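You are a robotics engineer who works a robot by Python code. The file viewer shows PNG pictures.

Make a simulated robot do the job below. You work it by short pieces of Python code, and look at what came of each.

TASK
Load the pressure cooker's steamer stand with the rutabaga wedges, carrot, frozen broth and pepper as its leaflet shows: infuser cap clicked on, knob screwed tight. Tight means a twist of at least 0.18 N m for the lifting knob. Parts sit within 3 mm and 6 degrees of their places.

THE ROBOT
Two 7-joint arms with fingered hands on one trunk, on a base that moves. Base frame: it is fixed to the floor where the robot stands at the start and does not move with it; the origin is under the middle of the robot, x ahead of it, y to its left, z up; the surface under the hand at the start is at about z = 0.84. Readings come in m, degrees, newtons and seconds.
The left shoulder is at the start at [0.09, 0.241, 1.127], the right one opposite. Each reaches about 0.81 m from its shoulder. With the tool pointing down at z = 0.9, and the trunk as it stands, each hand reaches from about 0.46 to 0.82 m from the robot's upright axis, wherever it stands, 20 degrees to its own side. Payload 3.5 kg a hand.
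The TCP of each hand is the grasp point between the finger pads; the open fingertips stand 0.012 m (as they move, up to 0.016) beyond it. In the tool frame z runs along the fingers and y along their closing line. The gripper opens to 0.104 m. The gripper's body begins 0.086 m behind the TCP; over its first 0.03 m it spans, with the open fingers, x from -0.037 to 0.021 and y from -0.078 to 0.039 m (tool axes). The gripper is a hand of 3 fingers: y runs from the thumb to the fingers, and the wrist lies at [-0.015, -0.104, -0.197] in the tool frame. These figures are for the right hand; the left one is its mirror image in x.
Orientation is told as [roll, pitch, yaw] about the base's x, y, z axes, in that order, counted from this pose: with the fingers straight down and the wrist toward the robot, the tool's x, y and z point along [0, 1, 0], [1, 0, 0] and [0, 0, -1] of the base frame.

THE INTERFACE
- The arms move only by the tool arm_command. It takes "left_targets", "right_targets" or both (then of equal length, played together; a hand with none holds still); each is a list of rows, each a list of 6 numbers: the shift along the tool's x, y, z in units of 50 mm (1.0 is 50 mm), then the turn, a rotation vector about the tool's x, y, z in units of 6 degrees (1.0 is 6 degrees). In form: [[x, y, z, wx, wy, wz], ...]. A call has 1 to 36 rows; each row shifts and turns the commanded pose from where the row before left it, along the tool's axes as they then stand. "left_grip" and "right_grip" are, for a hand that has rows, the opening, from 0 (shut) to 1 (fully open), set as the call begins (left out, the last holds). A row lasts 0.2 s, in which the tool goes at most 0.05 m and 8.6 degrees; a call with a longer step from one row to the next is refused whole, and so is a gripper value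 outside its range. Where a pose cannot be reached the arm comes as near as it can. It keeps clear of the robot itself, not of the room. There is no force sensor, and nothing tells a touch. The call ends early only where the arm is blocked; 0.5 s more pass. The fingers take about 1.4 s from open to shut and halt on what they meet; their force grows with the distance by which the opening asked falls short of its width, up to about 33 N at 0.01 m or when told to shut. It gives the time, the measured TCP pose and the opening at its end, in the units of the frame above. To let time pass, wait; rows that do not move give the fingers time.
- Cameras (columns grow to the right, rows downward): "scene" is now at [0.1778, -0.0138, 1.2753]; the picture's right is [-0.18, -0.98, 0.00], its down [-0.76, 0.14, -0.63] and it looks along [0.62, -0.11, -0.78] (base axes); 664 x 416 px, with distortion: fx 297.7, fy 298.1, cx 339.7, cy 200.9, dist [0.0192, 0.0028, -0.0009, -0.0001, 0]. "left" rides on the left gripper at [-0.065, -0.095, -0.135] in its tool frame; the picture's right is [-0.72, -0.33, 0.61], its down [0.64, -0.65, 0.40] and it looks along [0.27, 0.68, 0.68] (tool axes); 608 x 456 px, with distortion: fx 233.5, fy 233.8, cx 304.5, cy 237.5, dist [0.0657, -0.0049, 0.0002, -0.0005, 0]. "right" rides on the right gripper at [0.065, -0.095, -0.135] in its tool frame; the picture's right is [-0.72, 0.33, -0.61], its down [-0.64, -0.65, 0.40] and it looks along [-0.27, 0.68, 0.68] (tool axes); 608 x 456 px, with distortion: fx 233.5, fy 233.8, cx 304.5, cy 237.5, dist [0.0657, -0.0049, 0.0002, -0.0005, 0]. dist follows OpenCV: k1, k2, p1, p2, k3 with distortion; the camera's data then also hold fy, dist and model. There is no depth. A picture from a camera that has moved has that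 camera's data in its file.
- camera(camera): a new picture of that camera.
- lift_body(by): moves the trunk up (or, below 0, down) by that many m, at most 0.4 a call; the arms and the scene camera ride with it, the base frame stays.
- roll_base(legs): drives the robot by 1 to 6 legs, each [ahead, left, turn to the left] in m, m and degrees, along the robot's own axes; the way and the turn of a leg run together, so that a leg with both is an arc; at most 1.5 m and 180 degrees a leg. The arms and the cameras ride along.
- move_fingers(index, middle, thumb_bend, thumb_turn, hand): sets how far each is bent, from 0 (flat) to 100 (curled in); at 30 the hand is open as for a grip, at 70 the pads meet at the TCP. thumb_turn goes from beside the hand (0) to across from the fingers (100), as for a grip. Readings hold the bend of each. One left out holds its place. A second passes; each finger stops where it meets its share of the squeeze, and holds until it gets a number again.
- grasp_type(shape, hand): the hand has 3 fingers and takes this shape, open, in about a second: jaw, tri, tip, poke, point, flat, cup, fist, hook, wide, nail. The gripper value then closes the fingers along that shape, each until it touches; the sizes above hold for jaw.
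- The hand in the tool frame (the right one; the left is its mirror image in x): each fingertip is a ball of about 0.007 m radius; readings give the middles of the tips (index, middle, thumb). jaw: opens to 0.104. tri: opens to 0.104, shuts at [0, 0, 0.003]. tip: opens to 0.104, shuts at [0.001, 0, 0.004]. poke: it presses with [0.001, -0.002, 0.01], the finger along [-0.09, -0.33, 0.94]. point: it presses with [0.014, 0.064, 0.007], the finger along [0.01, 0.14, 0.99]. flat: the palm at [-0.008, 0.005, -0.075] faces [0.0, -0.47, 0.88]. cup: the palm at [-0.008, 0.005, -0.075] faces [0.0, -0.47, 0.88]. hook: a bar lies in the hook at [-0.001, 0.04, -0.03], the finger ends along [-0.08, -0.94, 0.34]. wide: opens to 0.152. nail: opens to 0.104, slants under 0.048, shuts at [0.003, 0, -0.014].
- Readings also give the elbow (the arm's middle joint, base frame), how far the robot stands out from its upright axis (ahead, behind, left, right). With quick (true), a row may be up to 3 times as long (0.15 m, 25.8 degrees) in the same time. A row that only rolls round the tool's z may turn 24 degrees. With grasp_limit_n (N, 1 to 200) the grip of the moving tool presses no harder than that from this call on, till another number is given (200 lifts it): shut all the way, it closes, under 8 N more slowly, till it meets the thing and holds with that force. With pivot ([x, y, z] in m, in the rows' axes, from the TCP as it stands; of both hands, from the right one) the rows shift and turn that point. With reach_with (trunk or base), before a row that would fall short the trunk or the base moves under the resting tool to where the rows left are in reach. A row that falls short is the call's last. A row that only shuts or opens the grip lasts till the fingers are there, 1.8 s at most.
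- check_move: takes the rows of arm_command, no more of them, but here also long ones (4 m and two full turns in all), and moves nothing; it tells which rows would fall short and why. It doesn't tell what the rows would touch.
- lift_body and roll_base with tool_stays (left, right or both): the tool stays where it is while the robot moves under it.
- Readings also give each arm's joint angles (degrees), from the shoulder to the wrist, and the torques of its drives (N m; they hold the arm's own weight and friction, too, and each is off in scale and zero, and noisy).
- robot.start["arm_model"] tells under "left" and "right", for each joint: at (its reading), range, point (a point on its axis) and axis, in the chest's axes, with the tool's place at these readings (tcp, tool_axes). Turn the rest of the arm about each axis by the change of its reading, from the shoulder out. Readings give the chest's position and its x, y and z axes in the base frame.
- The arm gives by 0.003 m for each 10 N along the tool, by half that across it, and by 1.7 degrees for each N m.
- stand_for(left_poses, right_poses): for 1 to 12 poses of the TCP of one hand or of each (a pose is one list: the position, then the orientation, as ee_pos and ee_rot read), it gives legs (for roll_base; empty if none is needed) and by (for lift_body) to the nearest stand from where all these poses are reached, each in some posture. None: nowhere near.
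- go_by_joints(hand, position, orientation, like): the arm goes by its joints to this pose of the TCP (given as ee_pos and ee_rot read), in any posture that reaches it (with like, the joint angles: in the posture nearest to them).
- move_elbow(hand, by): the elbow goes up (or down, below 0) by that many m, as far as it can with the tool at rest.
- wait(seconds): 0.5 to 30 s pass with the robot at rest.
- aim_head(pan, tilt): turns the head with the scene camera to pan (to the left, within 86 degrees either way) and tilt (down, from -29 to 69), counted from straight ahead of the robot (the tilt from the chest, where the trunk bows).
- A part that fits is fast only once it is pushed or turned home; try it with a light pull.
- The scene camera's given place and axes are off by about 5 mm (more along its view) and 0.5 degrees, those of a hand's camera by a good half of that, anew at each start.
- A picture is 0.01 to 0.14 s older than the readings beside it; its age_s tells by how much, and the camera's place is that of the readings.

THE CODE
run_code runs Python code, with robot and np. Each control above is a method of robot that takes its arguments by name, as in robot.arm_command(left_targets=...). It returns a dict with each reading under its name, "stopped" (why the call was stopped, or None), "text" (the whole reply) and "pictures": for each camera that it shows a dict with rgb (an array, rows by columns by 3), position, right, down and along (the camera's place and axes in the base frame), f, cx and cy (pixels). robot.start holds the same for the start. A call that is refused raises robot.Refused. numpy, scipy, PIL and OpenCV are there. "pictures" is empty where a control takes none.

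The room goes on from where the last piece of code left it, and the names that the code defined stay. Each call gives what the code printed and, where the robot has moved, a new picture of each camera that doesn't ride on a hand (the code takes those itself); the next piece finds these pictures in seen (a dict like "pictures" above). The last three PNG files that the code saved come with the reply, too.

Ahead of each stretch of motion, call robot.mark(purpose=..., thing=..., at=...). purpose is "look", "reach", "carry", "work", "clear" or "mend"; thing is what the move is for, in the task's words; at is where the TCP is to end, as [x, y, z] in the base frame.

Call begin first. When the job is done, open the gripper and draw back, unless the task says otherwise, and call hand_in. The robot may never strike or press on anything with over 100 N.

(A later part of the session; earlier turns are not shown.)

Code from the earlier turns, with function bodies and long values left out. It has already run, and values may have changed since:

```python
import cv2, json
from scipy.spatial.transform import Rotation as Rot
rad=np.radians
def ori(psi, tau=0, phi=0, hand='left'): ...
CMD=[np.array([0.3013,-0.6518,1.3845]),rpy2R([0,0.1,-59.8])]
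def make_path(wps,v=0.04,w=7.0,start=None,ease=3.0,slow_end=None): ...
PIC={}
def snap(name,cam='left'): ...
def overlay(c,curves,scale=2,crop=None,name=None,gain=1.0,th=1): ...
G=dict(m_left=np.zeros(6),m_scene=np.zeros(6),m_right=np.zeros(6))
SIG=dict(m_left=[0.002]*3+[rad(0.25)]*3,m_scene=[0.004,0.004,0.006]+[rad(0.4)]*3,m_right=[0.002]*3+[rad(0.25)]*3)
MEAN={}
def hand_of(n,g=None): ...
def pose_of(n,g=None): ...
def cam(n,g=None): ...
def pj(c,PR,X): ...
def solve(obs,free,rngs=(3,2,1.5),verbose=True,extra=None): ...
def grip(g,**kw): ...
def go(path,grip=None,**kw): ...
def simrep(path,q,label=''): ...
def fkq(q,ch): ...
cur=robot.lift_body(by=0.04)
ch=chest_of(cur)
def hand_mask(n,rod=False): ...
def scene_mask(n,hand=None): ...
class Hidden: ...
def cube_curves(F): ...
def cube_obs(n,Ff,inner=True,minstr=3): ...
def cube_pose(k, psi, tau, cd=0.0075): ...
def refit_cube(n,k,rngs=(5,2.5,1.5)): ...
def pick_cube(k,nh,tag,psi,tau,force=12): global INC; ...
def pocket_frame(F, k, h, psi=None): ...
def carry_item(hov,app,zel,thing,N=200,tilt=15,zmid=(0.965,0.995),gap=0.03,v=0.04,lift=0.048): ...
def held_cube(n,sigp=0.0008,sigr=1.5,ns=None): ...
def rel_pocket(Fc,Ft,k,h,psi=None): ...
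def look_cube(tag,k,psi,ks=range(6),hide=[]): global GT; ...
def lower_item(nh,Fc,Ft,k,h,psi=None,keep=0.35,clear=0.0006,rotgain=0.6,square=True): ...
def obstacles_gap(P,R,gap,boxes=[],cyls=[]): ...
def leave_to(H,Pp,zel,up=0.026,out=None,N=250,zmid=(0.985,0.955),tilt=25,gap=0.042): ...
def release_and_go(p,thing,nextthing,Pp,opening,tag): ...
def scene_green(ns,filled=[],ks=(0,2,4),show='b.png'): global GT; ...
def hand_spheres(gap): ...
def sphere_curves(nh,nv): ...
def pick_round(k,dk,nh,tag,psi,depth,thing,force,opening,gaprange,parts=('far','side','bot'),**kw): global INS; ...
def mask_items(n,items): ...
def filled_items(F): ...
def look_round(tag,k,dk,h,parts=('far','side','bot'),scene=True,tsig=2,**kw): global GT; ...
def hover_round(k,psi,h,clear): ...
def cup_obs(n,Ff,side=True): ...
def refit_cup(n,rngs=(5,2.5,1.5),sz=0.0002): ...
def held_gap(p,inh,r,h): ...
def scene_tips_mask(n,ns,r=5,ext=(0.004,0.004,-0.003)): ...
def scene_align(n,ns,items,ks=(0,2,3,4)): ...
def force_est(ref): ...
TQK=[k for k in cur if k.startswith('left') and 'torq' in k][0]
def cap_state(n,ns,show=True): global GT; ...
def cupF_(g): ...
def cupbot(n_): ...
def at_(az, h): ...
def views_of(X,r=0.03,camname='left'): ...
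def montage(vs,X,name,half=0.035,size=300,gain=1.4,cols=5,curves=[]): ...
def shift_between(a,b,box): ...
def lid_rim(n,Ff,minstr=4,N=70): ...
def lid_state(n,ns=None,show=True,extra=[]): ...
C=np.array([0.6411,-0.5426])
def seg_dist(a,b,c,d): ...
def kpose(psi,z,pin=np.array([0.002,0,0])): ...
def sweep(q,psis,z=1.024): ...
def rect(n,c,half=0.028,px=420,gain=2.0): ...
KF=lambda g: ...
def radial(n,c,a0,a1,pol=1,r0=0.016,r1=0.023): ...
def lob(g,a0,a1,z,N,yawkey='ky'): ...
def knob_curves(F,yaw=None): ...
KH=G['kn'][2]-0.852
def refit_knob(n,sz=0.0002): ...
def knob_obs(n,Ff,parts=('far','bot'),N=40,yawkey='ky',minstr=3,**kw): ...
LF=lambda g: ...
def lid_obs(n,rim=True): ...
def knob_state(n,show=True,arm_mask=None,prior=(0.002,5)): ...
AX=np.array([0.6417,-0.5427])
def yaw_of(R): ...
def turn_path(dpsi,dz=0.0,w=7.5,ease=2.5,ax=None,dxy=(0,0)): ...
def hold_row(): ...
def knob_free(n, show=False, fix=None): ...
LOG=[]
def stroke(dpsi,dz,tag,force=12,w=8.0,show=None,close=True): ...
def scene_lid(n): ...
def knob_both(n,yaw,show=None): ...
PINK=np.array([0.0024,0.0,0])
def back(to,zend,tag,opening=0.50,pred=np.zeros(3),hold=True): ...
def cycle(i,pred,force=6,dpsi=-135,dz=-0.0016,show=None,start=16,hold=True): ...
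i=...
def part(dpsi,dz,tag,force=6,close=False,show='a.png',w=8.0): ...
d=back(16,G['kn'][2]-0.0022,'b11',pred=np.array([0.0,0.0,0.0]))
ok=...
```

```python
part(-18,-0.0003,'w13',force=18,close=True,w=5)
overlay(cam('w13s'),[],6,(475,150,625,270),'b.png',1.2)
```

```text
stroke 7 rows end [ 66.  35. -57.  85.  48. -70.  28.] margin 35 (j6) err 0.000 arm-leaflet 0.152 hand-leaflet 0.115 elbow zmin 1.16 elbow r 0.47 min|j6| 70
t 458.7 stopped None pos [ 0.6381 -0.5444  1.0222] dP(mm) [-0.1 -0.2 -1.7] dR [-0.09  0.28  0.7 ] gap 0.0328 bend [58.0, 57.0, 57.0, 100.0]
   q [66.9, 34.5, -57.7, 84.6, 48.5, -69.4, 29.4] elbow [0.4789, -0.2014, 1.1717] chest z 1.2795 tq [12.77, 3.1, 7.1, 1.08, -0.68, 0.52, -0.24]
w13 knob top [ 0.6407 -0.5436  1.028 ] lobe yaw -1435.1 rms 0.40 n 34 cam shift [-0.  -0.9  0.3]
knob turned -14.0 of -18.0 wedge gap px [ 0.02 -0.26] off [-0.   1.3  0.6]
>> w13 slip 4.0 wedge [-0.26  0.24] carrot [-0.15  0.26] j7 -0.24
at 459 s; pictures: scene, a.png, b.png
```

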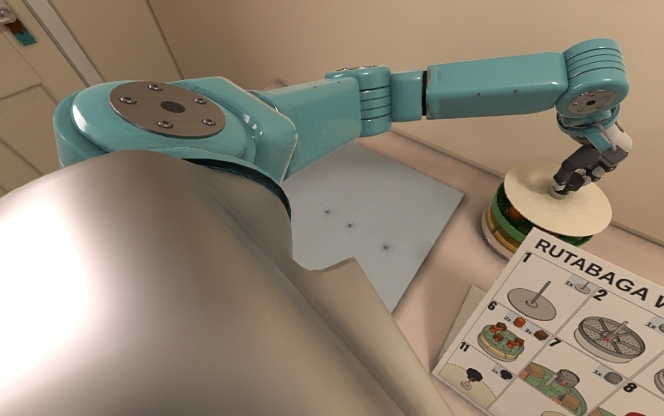

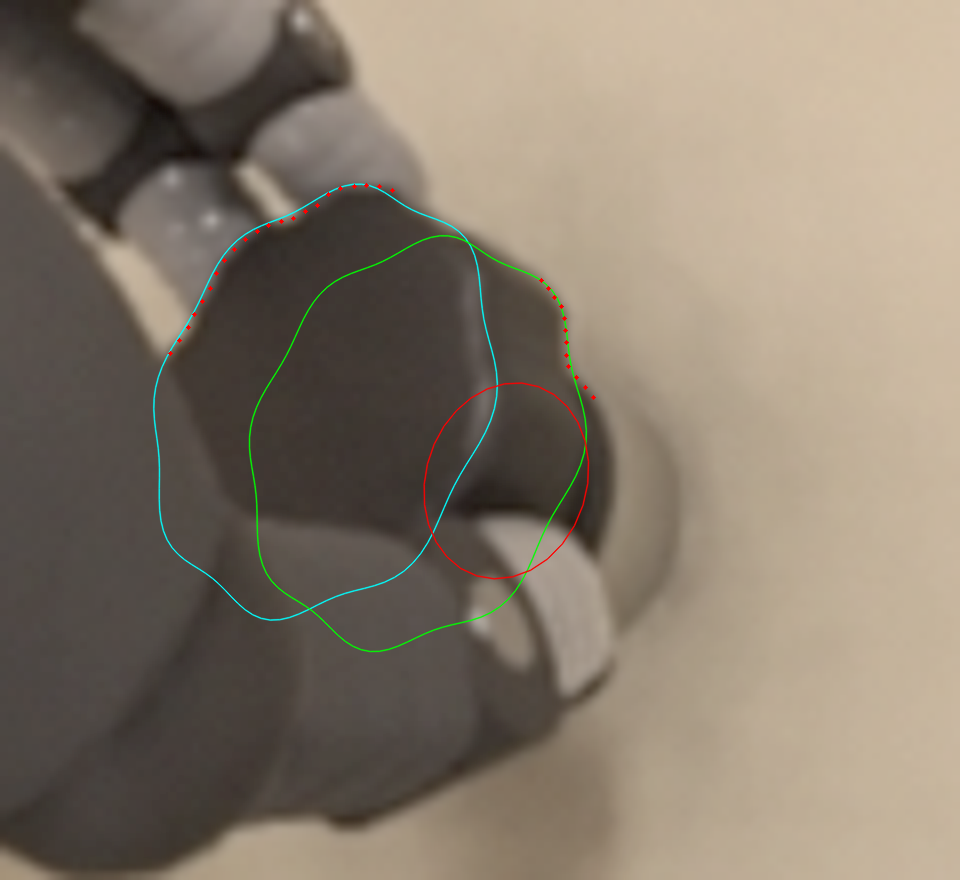

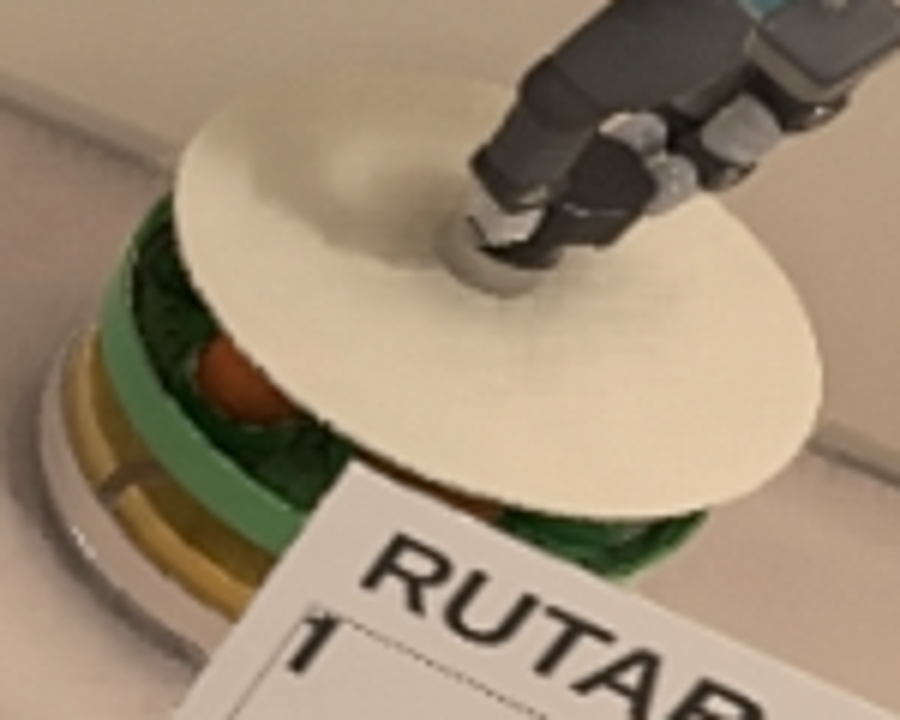

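```python
def frames(q):
    # points and axes of the joints, plus a body frame for each link
    p_,r_,pts,axs=fkq(np.array(q,float),ch); Fs=[]
    for i in range(7):
        if i<6:
            a=axs[i]; b=axs[i+1]-a*(a@axs[i+1]); b/=np.linalg.norm(b); Fs.append(np.c_[a,b,np.cross(a,b)])
        else: Fs.append(r_)
    return p_,r_,pts,axs,Fs
def regress(q,j):
    p_,r_,pts,axs,Fs=frames(q); g_=np.array([0,0,1.0]); cols=[1.0]
    for i in range(j,7):
        for k in range(3): cols.append(axs[j]@np.cross(Fs[i][:,k],g_))
    return np.array(cols)
contact={'kv1','kv1s','k3','k4','k5','k8','ldp','ldg','ld2'}
S=[]; seen_=set()
for e_ in LOG:
    if len(e_)==3 and isinstance(e_[2],dict): pass
for n_,c_ in PIC.items():
    s_=c_.get('state',{})
    if c_.get('cam')!='left' or TQK not in s_ or n_ in contact or (n_[0]=='w' and n_[1].isdigit()): continue
    if abs(s_['chest position'][1]+0.385)>0.02 or abs(s_['chest position'][2]-1.279)>0.02: continue
    key=tuple(np.round(s_[TQK],3))
    if key in seen_: continue
    seen_.add(key); S.append((n_,np.array(s_['left_joint angles']),np.array(s_[TQK])))
print(len(S)); GW=[]; GS=[]
for j in range(7):
    A=np.array([regress(q,j) for _,q,_ in S]); y=np.array([t[j] for *_,t in S]); w=np.ones(len(y))
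    for it in range(6):
        x=np.linalg.solve((A*w[:,None]).T@A+1e-3*np.eye(A.shape[1]),(A*w[:,None]).T@y); r_=y-A@x; s=1.48*np.median(abs(r_)); w=1/(1+(r_/(2.5*s))**2)
    GW.append(x); GS.append(s)
GS=np.array(GS); print('noise',np.round(GS,3),'j7 model',np.round(GW[6],3))
def wrench(q,tq,nr=1):
    p_,r_,pts,axs,Fs=frames(q); K=np.r_[0.6411,-0.5431,p_[2]-0.003]; J=np.vstack([np.cross(axs,K-pts).T,axs.T]); res=np.array(tq)-np.array([regress(q,j)@GW[j] for j in range(7)])
    sg=GS*np.array([1.3,1.3,1.3,1.3,1.3,1.3,1.1/np.sqrt(min(nr,3))]); A=J.T/sg[:,None]; Pr=np.diag(1/np.array([8,8,8,0.15,0.15,2])**2); Cv=np.linalg.inv(A.T@A+Pr); x=Cv@A.T@(res/sg)
    return x,np.sqrt(np.diag(Cv)),res   # what the hand puts on the knob
for n_ in ['b3','b8','b11','kv1','w1','w2','w3','w4','w5','w6','w7','w8','w9','w10','w11','w12a','w13']:
    s_=PIC[n_]['state']; x,sd,res=wrench(s_['left_joint angles'],s_[TQK]); print(n_,'F',np.round(x[:3],1),'M',np.round(x[3:],2),'+-%.2f'%sd[5],'res',np.round(res,2))
```

```text
90
noise [0.384 0.411 0.22  0.264 0.055 0.07  0.044] j7 model [-0.132 -0.281  0.016 -0.012]
b3 F [ 0.3 -0.5 -0.6] M [0.1  0.02 0.12] +-0.09 res [ 0.4  -0.48 -0.27 -0.82 -0.02 -0.05  0.05]
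b8 F [-0.1 -0.2 -0.1] M [0.01 0.01 0.07] +-0.09 res [ 0.21 -0.05 -0.1  -0.18  0.04 -0.04  0.05]
b11 F [-0.6 -0.1 -0. ] M [ 0.04 -0.1   0.07] +-0.09 res [-0.08 -0.15 -0.36  0.3  -0.01 -0.07  0.04]
kv1 F [ 1.6  0.  -5. ] M [ 0.02 -0.04 -0.04] +-0.09 res [-2.41  0.91 -0.76 -1.32  0.15 -0.05 -0.05]
w1 F [-0.2 -1.7 -5.5] M [ 0.09 -0.04 -0.06] +-0.10 res [-2.55 -1.2  -1.25 -0.93 -0.41  0.09 -0.09]
w2 F [ 3.3 -1.1 -2.1] M [ 0.06 -0.02 -0.08] +-0.10 res [ 0.13  0.33 -0.51 -0.59 -0.56  0.62 -0.21]
w3 F [ 3.8 -0.8 -2.3] M [ 0.07 -0.03 -0.08] +-0.10 res [-0.06  0.47 -0.33 -0.69 -0.71  0.66 -0.23]
w4 F [ 4.5  2.6 -1.8] M [ 0.11 -0.08 -0.02] +-0.10 res [-0.28  2.97 -1.02 -0.57 -1.3   0.37 -0.18]
w5 F [ 3.3  3.9 -3.2] M [ 0.09 -0.05 -0.02] +-0.10 res [-1.38  3.01 -1.44 -1.43 -1.45 -0.04 -0.13]
w6 F [ 1.9  5.7 -2.9] M [ 0.07 -0.04  0.06] +-0.10 res [-2.04  3.72 -1.56 -1.43 -1.51 -0.47 -0.01]
w7 F [-2.7  8.7 -4.2] M [ 0.11 -0.04 -0.08] +-0.10 res [-3.71  3.01 -2.55 -2.27 -1.52 -1.86  0.07]
w8 F [ 1.3  0.8 -3.9] M [-0.02  0.    0.01] +-0.10 res [-2.18  1.05 -0.75 -0.88 -0.71  0.1  -0.07]
w9 F [ 0.6  0.4 -4.3] M [ 0.03 -0.01 -0.1 ] +-0.10 res [-2.02  0.4  -1.38 -0.93 -0.62 -0.06 -0.13]
w10 F [ 1.6  0.4 -2.9] M [-0.02 -0.01  0.03] +-0.10 res [-1.52  1.32 -0.68 -0.4  -0.57  0.24 -0.07]
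w11 F [ 1.  -1.  -4.2] M [-0.    0.02 -0.1 ] +-0.10 res [-1.89 -0.67 -0.55 -1.   -0.42  0.2  -0.16]
w12a F [ 0.8  1.4 -3.5] M [-0.02 -0.04 -0.1 ] +-0.09 res [-2.09  1.25 -1.17 -0.73 -0.03 -0.46 -0.17]
w13 F [ 3.2  1.1 -1.3] M [-0.11  0.03 -0.28] +-0.09 res [-0.65  2.19  0.04 -0.85 -0.56 -0.02 -0.28]
at 459 s; pictures: none, as the robot has not moved
```

```python
p=turn_path(-14,-0.0004,w=4,dxy=(-0.0005,-0.0003)); y0=G['ky'][0]
robot.mark(purpose='work',thing='lifting knob',at=list(map(float,p[-1][0])))
go(p,grip=0,grasp_limit_n=24); n='w14'; snap(n); snap(n+'s','scene'); G['ky'][0]-=rad(12); knob_free(n,'a.png'); print('knob turned %.1f'%np.degrees(G['ky'][0]-y0))
x,sd,res=wrench(cur['left_joint angles'],cur[TQK]); print('F',np.round(x[:3],1),'M',np.round(x[3:],2),'+-%.2f'%sd[5],np.round(res,2))
print('wedge',shift_between('w3s',n+'s',(488,224,501,239))[0]-shift_between('w3s',n+'s',(440,180,470,220))[0],'carrot',shift_between('w3s',n+'s',(505,203,523,222))[0]-shift_between('w3s',n+'s',(440,180,470,220))[0])
for n_ in ('w10','w11','w12a','w13','w14'): print(n_,'yaw lag',np.round(Rot.from_matrix(PIC[n_]['nom'][1]@PIC[n_]['cmd'][1].T).as_rotvec(degrees=True),2))
overlay(cam('w14s'),[],6,(475,150,625,270),'b.png',1.2)
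```

```text
t 460.1 stopped None pos [ 0.6378 -0.5445  1.0224] dP(mm) [ 0.4 -0.9 -1.1] dR [-0.2   0.19  0.7 ] gap 0.0315 bend [58.0, 57.0, 57.0, 100.0]
   q [67.1, 35.3, -56.5, 80.8, 59.5, -65.0, 10.2] elbow [0.482, -0.1965, 1.1728] chest z 1.2795 tq [12.76, 2.61, 6.09, 0.84, -0.43, 0.43, -0.34]
w14 knob top [ 0.6405 -0.5434  1.0282] lobe yaw -1447.6 rms 0.40 n 34 cam shift [-0.2 -0.8  0.3]
knob turned -12.5
F [ 2.9  0.7 -2.7] M [-0.03  0.03 -0.36] +-0.09 [-0.69  1.47 -0.9  -1.12 -0.5  -0.17 -0.38]
wedge [-0.35  0.21] carrot [-0.25  0.29]
w10 yaw lag [0.01 0.2  0.33]
w11 yaw lag [-0.22  0.5   0.22]
w12a yaw lag [-0.03  0.14  0.28]
w13 yaw lag [-0.11  0.29  0.67]
w14 yaw lag [-0.23  0.25  0.69]
at 460 s; pictures: scene, a.png, b.png
```

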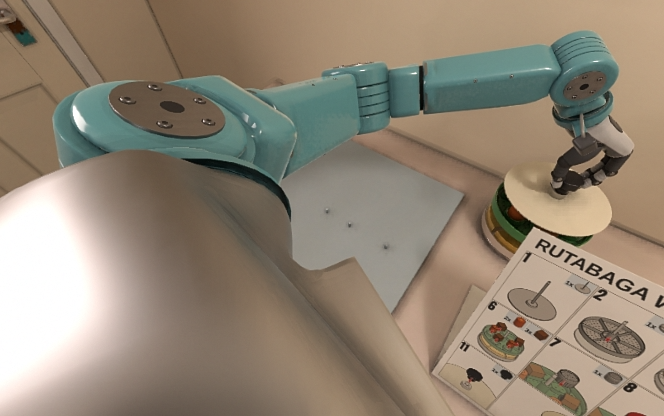

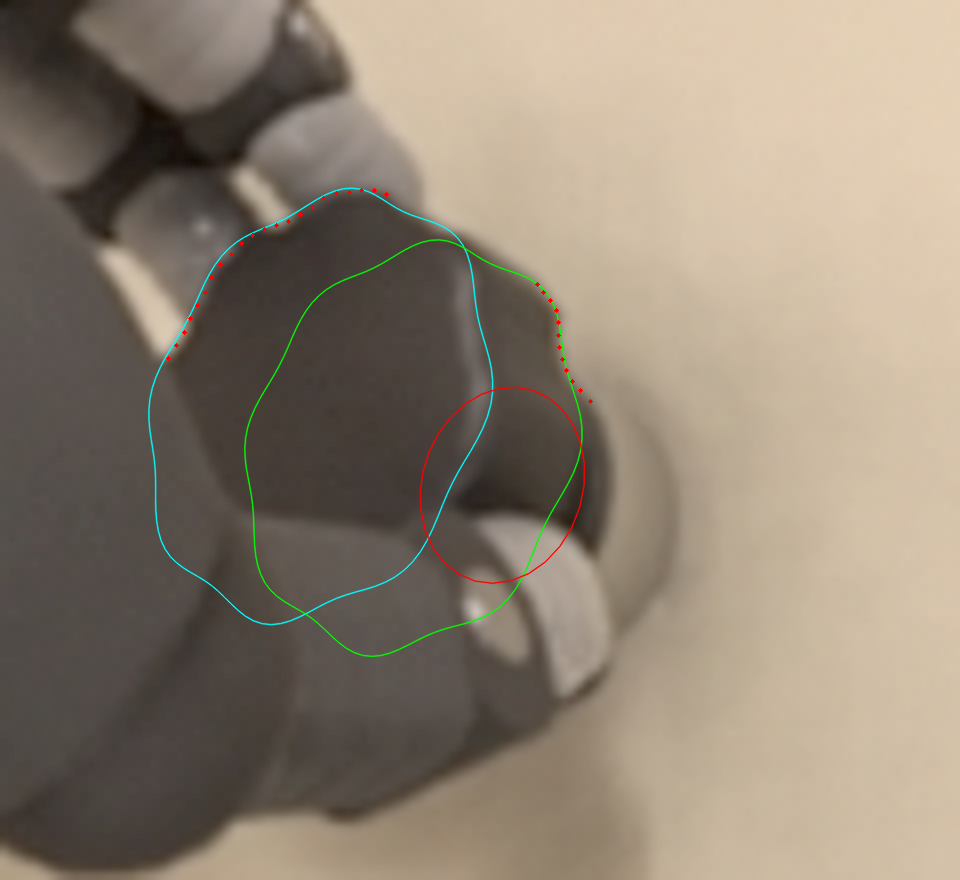

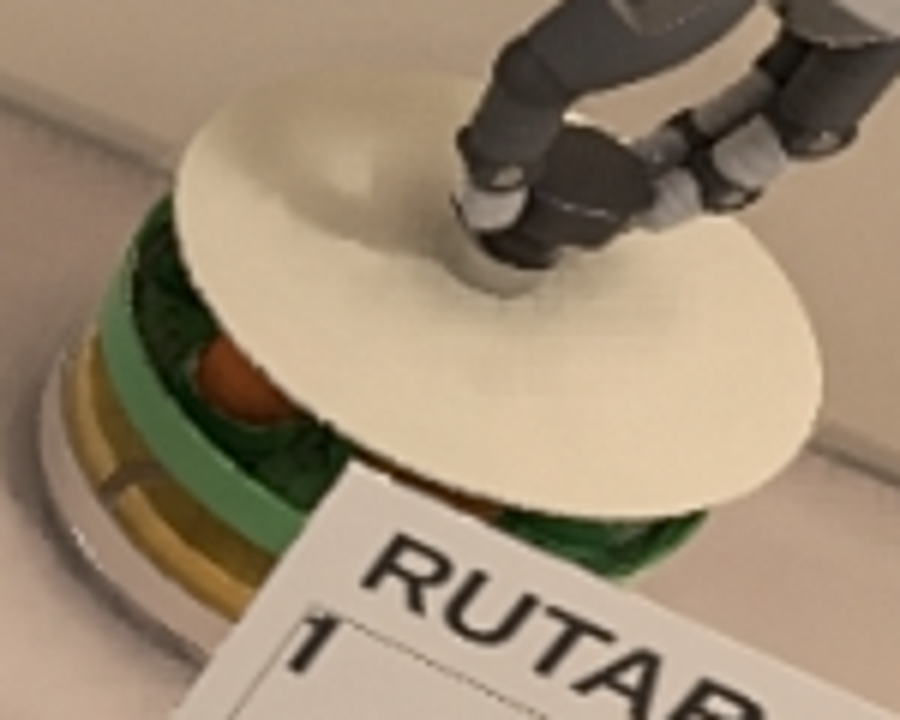

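```python
T=[np.array(cur[TQK])]
for k_ in range(2):
    r=robot.wait(seconds=0.5); T.append(np.array(r[TQK])); print(np.round(T[-1],2))
x,sd,res=wrench(r['left_joint angles'],np.mean(T,0),3); print('F',np.round(x[:3],1),'M',np.round(x[3:],2),'+-%.2f'%sd[5])
```

```text
[12.19  2.66  6.45  0.72 -0.48  0.4  -0.35]
[12.36  2.59  6.58  0.99 -0.58  0.52 -0.31]
F [ 3.1  0.7 -2.6] M [-0.04  0.02 -0.34] +-0.08
at 461 s; pictures: scene
```

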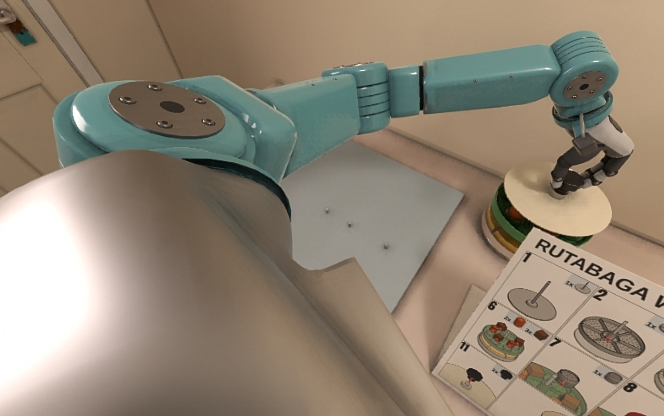

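```python
P0,R0c=CMD[0].copy(),CMD[1].copy(); PE=np.array([0.54,-0.27,1.06])
p=make_path([(P0+[0,0,0.028],R0c),(P0+[-0.02,0.05,0.05],R0c),(PE,ori(-70))],v=0.04); simrep(p,cur['left_joint angles'],'away'); print(np.round([a[0] for a in p],3))
robot.mark(purpose='clear',thing='lifting knob',at=list(map(float,PE)))
grip(0.8,grasp_limit_n=200); n='fin0'; snap(n); y0=G['ky'][0]; knob_free(n); print('sprang back %.1f'%np.degrees(G['ky'][0]-y0)); x,sd,res=wrench(cur['left_joint angles'],cur[TQK]); print('free: F',np.round(x[:3],1),'M',np.round(x[3:],2))
go(p,grip=1.0); snap('fin'); snap('fins','scene')
overlay(cam('fins'),[],8,(470,145,625,270),'a.png',1.2)
u=pj(PIC['fin'],pose_of('fin'),np.r_[C,0.94])[0]; print(u); overlay(cam('fin'),[],2,None,'b.png',1.2)
```

```text
away 12 rows end [ 46.  99. -50. 124.  99. -43. -13.] margin 19 (j4) err 0.000 arm-leaflet 0.195 hand-leaflet 0.122 elbow zmin 1.18 elbow r 0.48 min|j6| 43
[[ 0.637 -0.544  1.03 ]
 [ 0.637 -0.544  1.048]
 [ 0.63  -0.525  1.067]
 [ 0.617 -0.492  1.074]
 [ 0.604 -0.458  1.073]
 [ 0.592 -0.424  1.073]
 [ 0.58  -0.39   1.072]
 [ 0.568 -0.356  1.07 ]
 [ 0.556 -0.321  1.067]
 [ 0.547 -0.293  1.064]
 [ 0.542 -0.276  1.061]
 [ 0.54  -0.27   1.06 ]]
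t 462.6 stopped None pos [ 0.6393 -0.5448  1.0208] dP(mm) [ 1.9 -1.2 -2.7] dR [-0.33  0.23  0.3 ] gap 0.0852 bend [38.0, 38.0, 37.0, 99.0]
   q [67.1, 35.4, -56.5, 80.6, 59.9, -64.8, 9.4] elbow [0.482, -0.1965, 1.1728] chest z 1.2795 tq [13.25, 0.89, 6.5, 1.96, 0.04, 0.52, 0.03]
fin0 knob top [ 0.64   -0.5428  1.029 ] lobe yaw -1449.3 rms 0.56 n 42 cam shift [-0.9 -0.1  0.7]
sprang back -1.6
free: F [-0.1 -0.3 -0.9] M [ 0.05 -0.05  0.03]
t 465.4 stopped None pos [ 0.5393 -0.2685  1.0586] dP(mm) [-0.7  1.5 -1.4] dR [-0.13  0.06  0.5 ] gap 0.0962 bend [31.0, 30.0, 35.0, 97.0]
   q [45.3, 99.0, -50.3, 124.0, 98.5, -42.3, -12.8] elbow [0.3576, 0.0614, 1.3075] chest z 1.2794 tq [4.0, 6.91, 7.02, 0.05, 0.23, 0.48, 0.03]
[295.7374 180.4735]
at 467 s; pictures: scene, a.png, b.png
```

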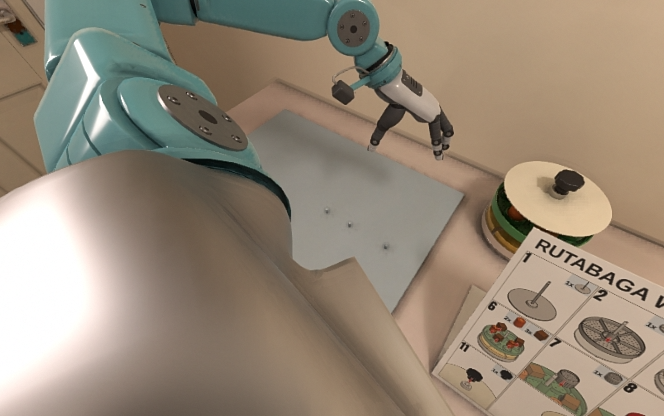

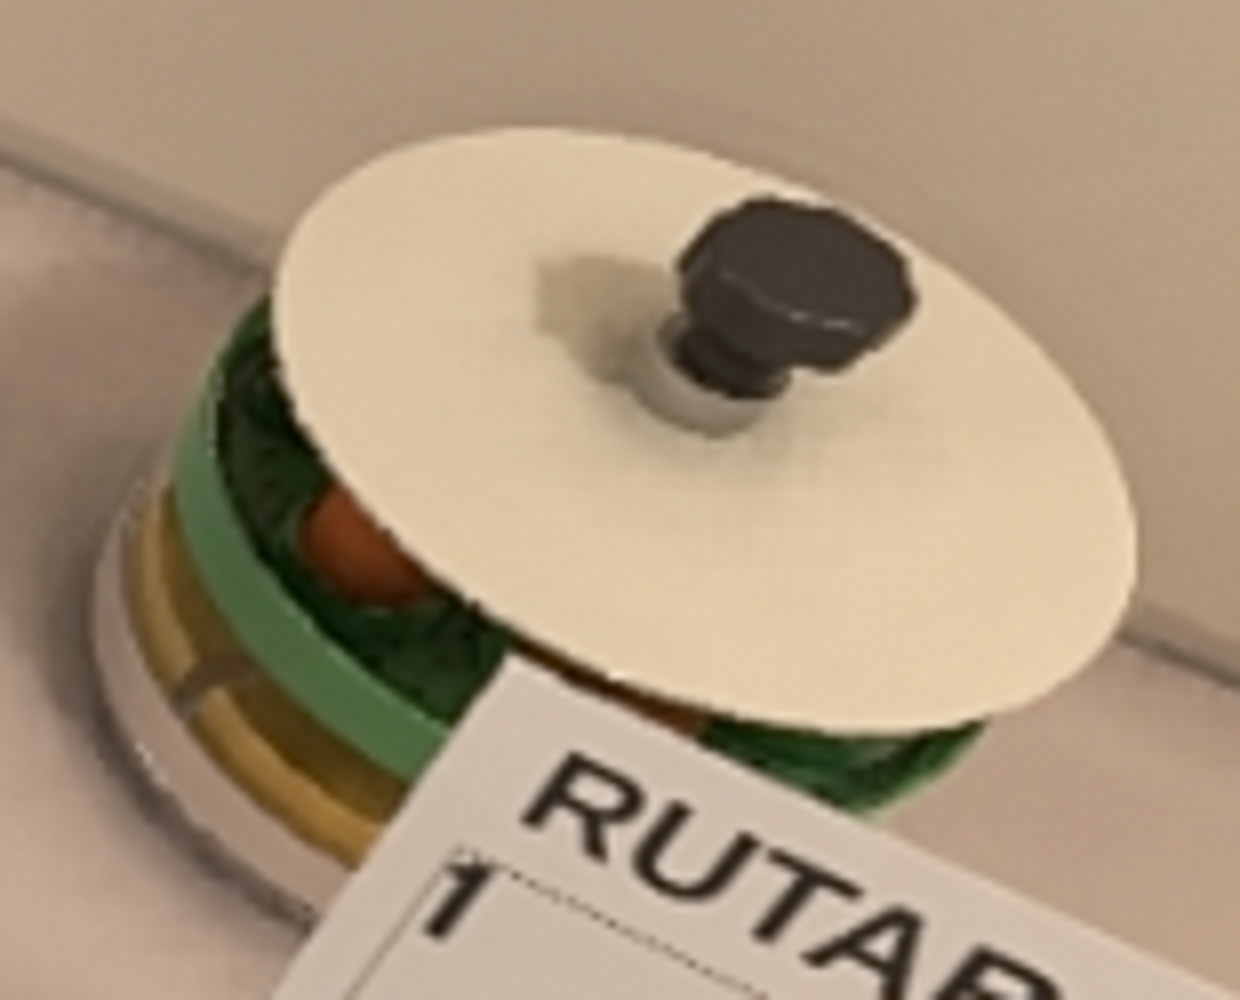

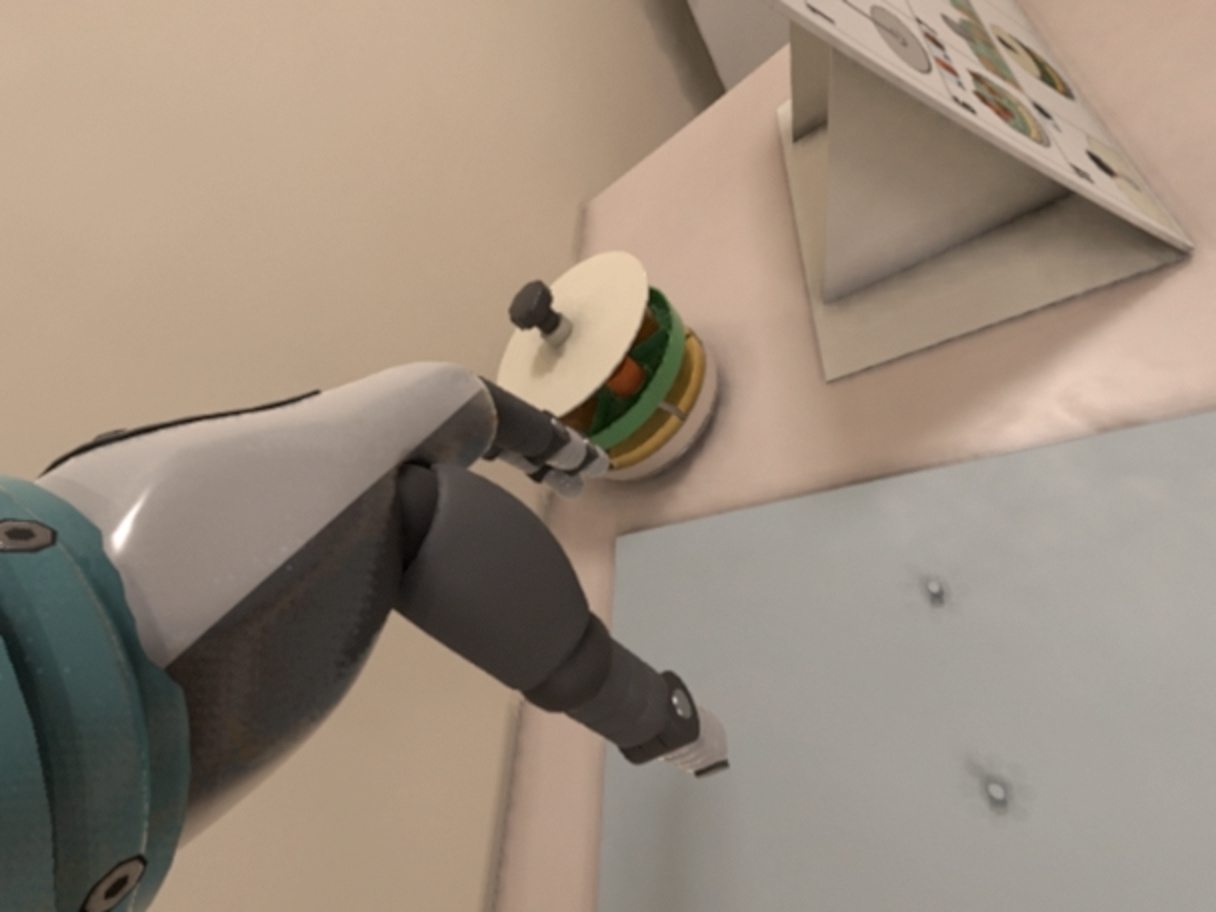

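```python
overlay(cam('fin'),[],9,(240,115,370,250),'a.png',1.4)
for nm,box in (('wedge',(488,224,501,239)),('carrot',(505,203,523,222)),('lid',(500,190,530,225)),('mat',(440,180,470,220))): print(nm,shift_between('kn0s','fins',box))
scene_mask('fins'); cv2.circle(PIC['fins']['mask'],(569,181),18,0,-1); MEAN['lf']=G['lf'].copy(); SIG['lf']=[0.002,0.002,0.002,0.05,0.05]
solve([lid_rim('fins',LF,N=140)],['lf'],rngs=(2.5,1.5,1.2),verbose=False); print('lid',np.round(G['lf'][:3],4),'tilt',np.round(np.degrees(G['lf'][3:]),1))
G['kn']=np.r_[C,1.028]; MEAN['kn']=G['kn'].copy(); SIG['kn']=[0.001,0.001,0.003]; PIC['fins'].pop('mask',None); hand_mask('fin'); MEAN['ky']=G['ky'].copy()
solve(knob_obs('fins',KF,('far',),N=30)+knob_obs('fin',KF,('far',),N=30),['kn','ky'],rngs=(2,1.5,1.2),verbose=False); print('knob top',np.round(G['kn'],4),'stem bottom %.4f'%(G['kn'][2]-KH),'lobe yaw %.1f'%np.degrees(G['ky'][0]))
```

```text
wedge (array([-0.09,  0.21], dtype=float32), 0.987)
carrot (array([-0.28, -0.01], dtype=float32), 0.996)
lid (array([-0.18,  0.09], dtype=float32), 0.997)
mat (array([-0.02,  0.05], dtype=float32), 0.997)
lid [ 0.6419 -0.5429  0.9941] tilt [-0.  -0.4]
knob top [ 0.6402 -0.5427  1.0287] stem bottom 0.9965 lobe yaw -1450.3
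at 467 s; pictures: a.png
```

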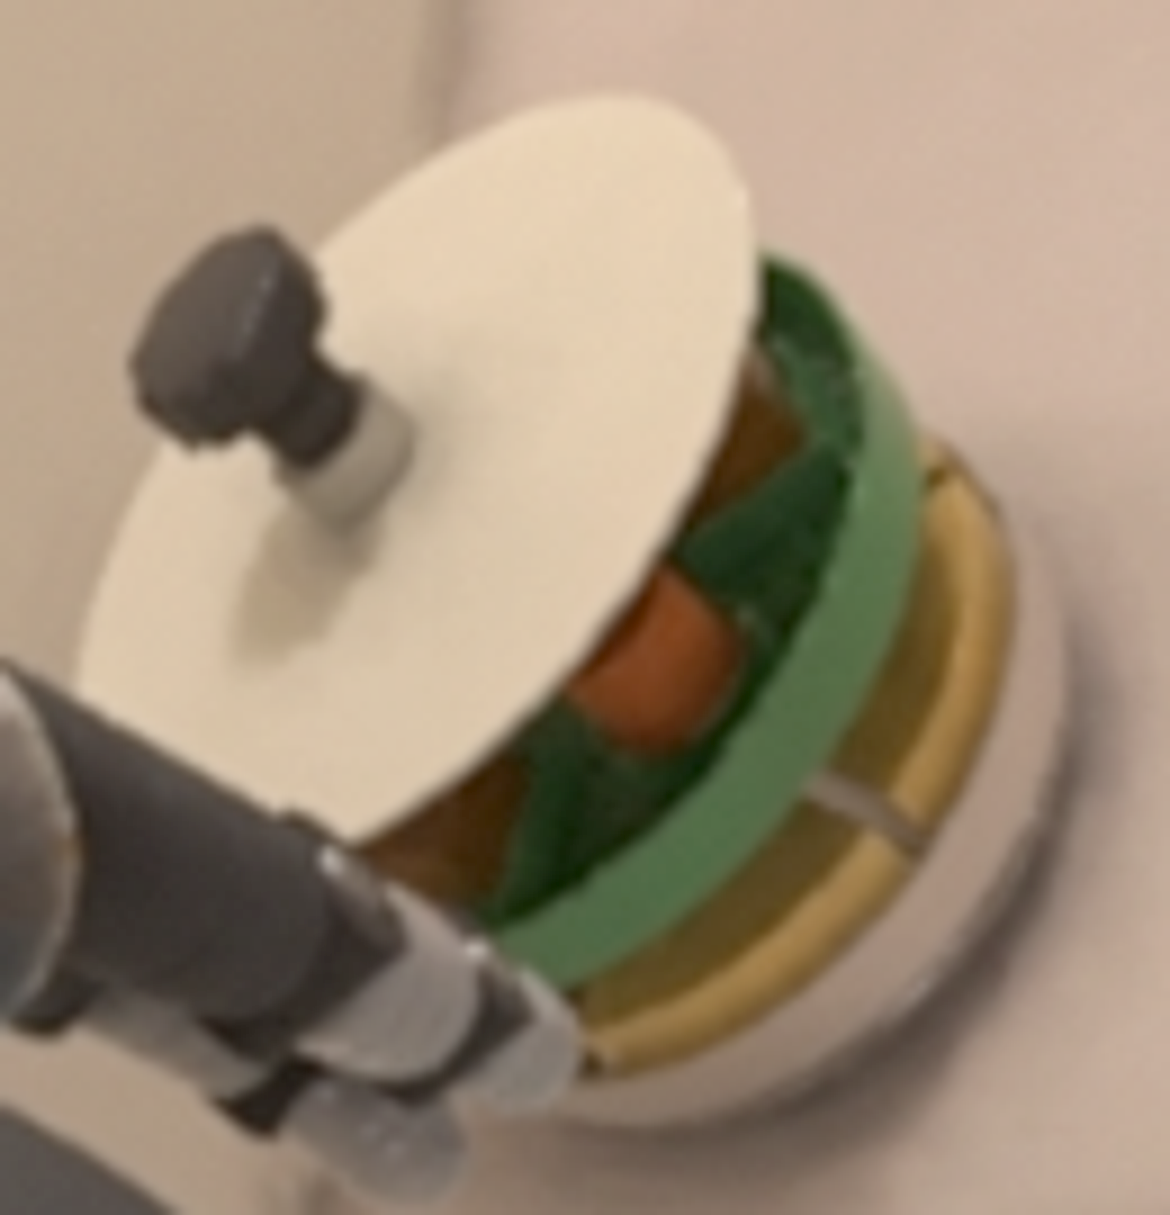

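Request:
hand_in()

```text
Handed in.
```

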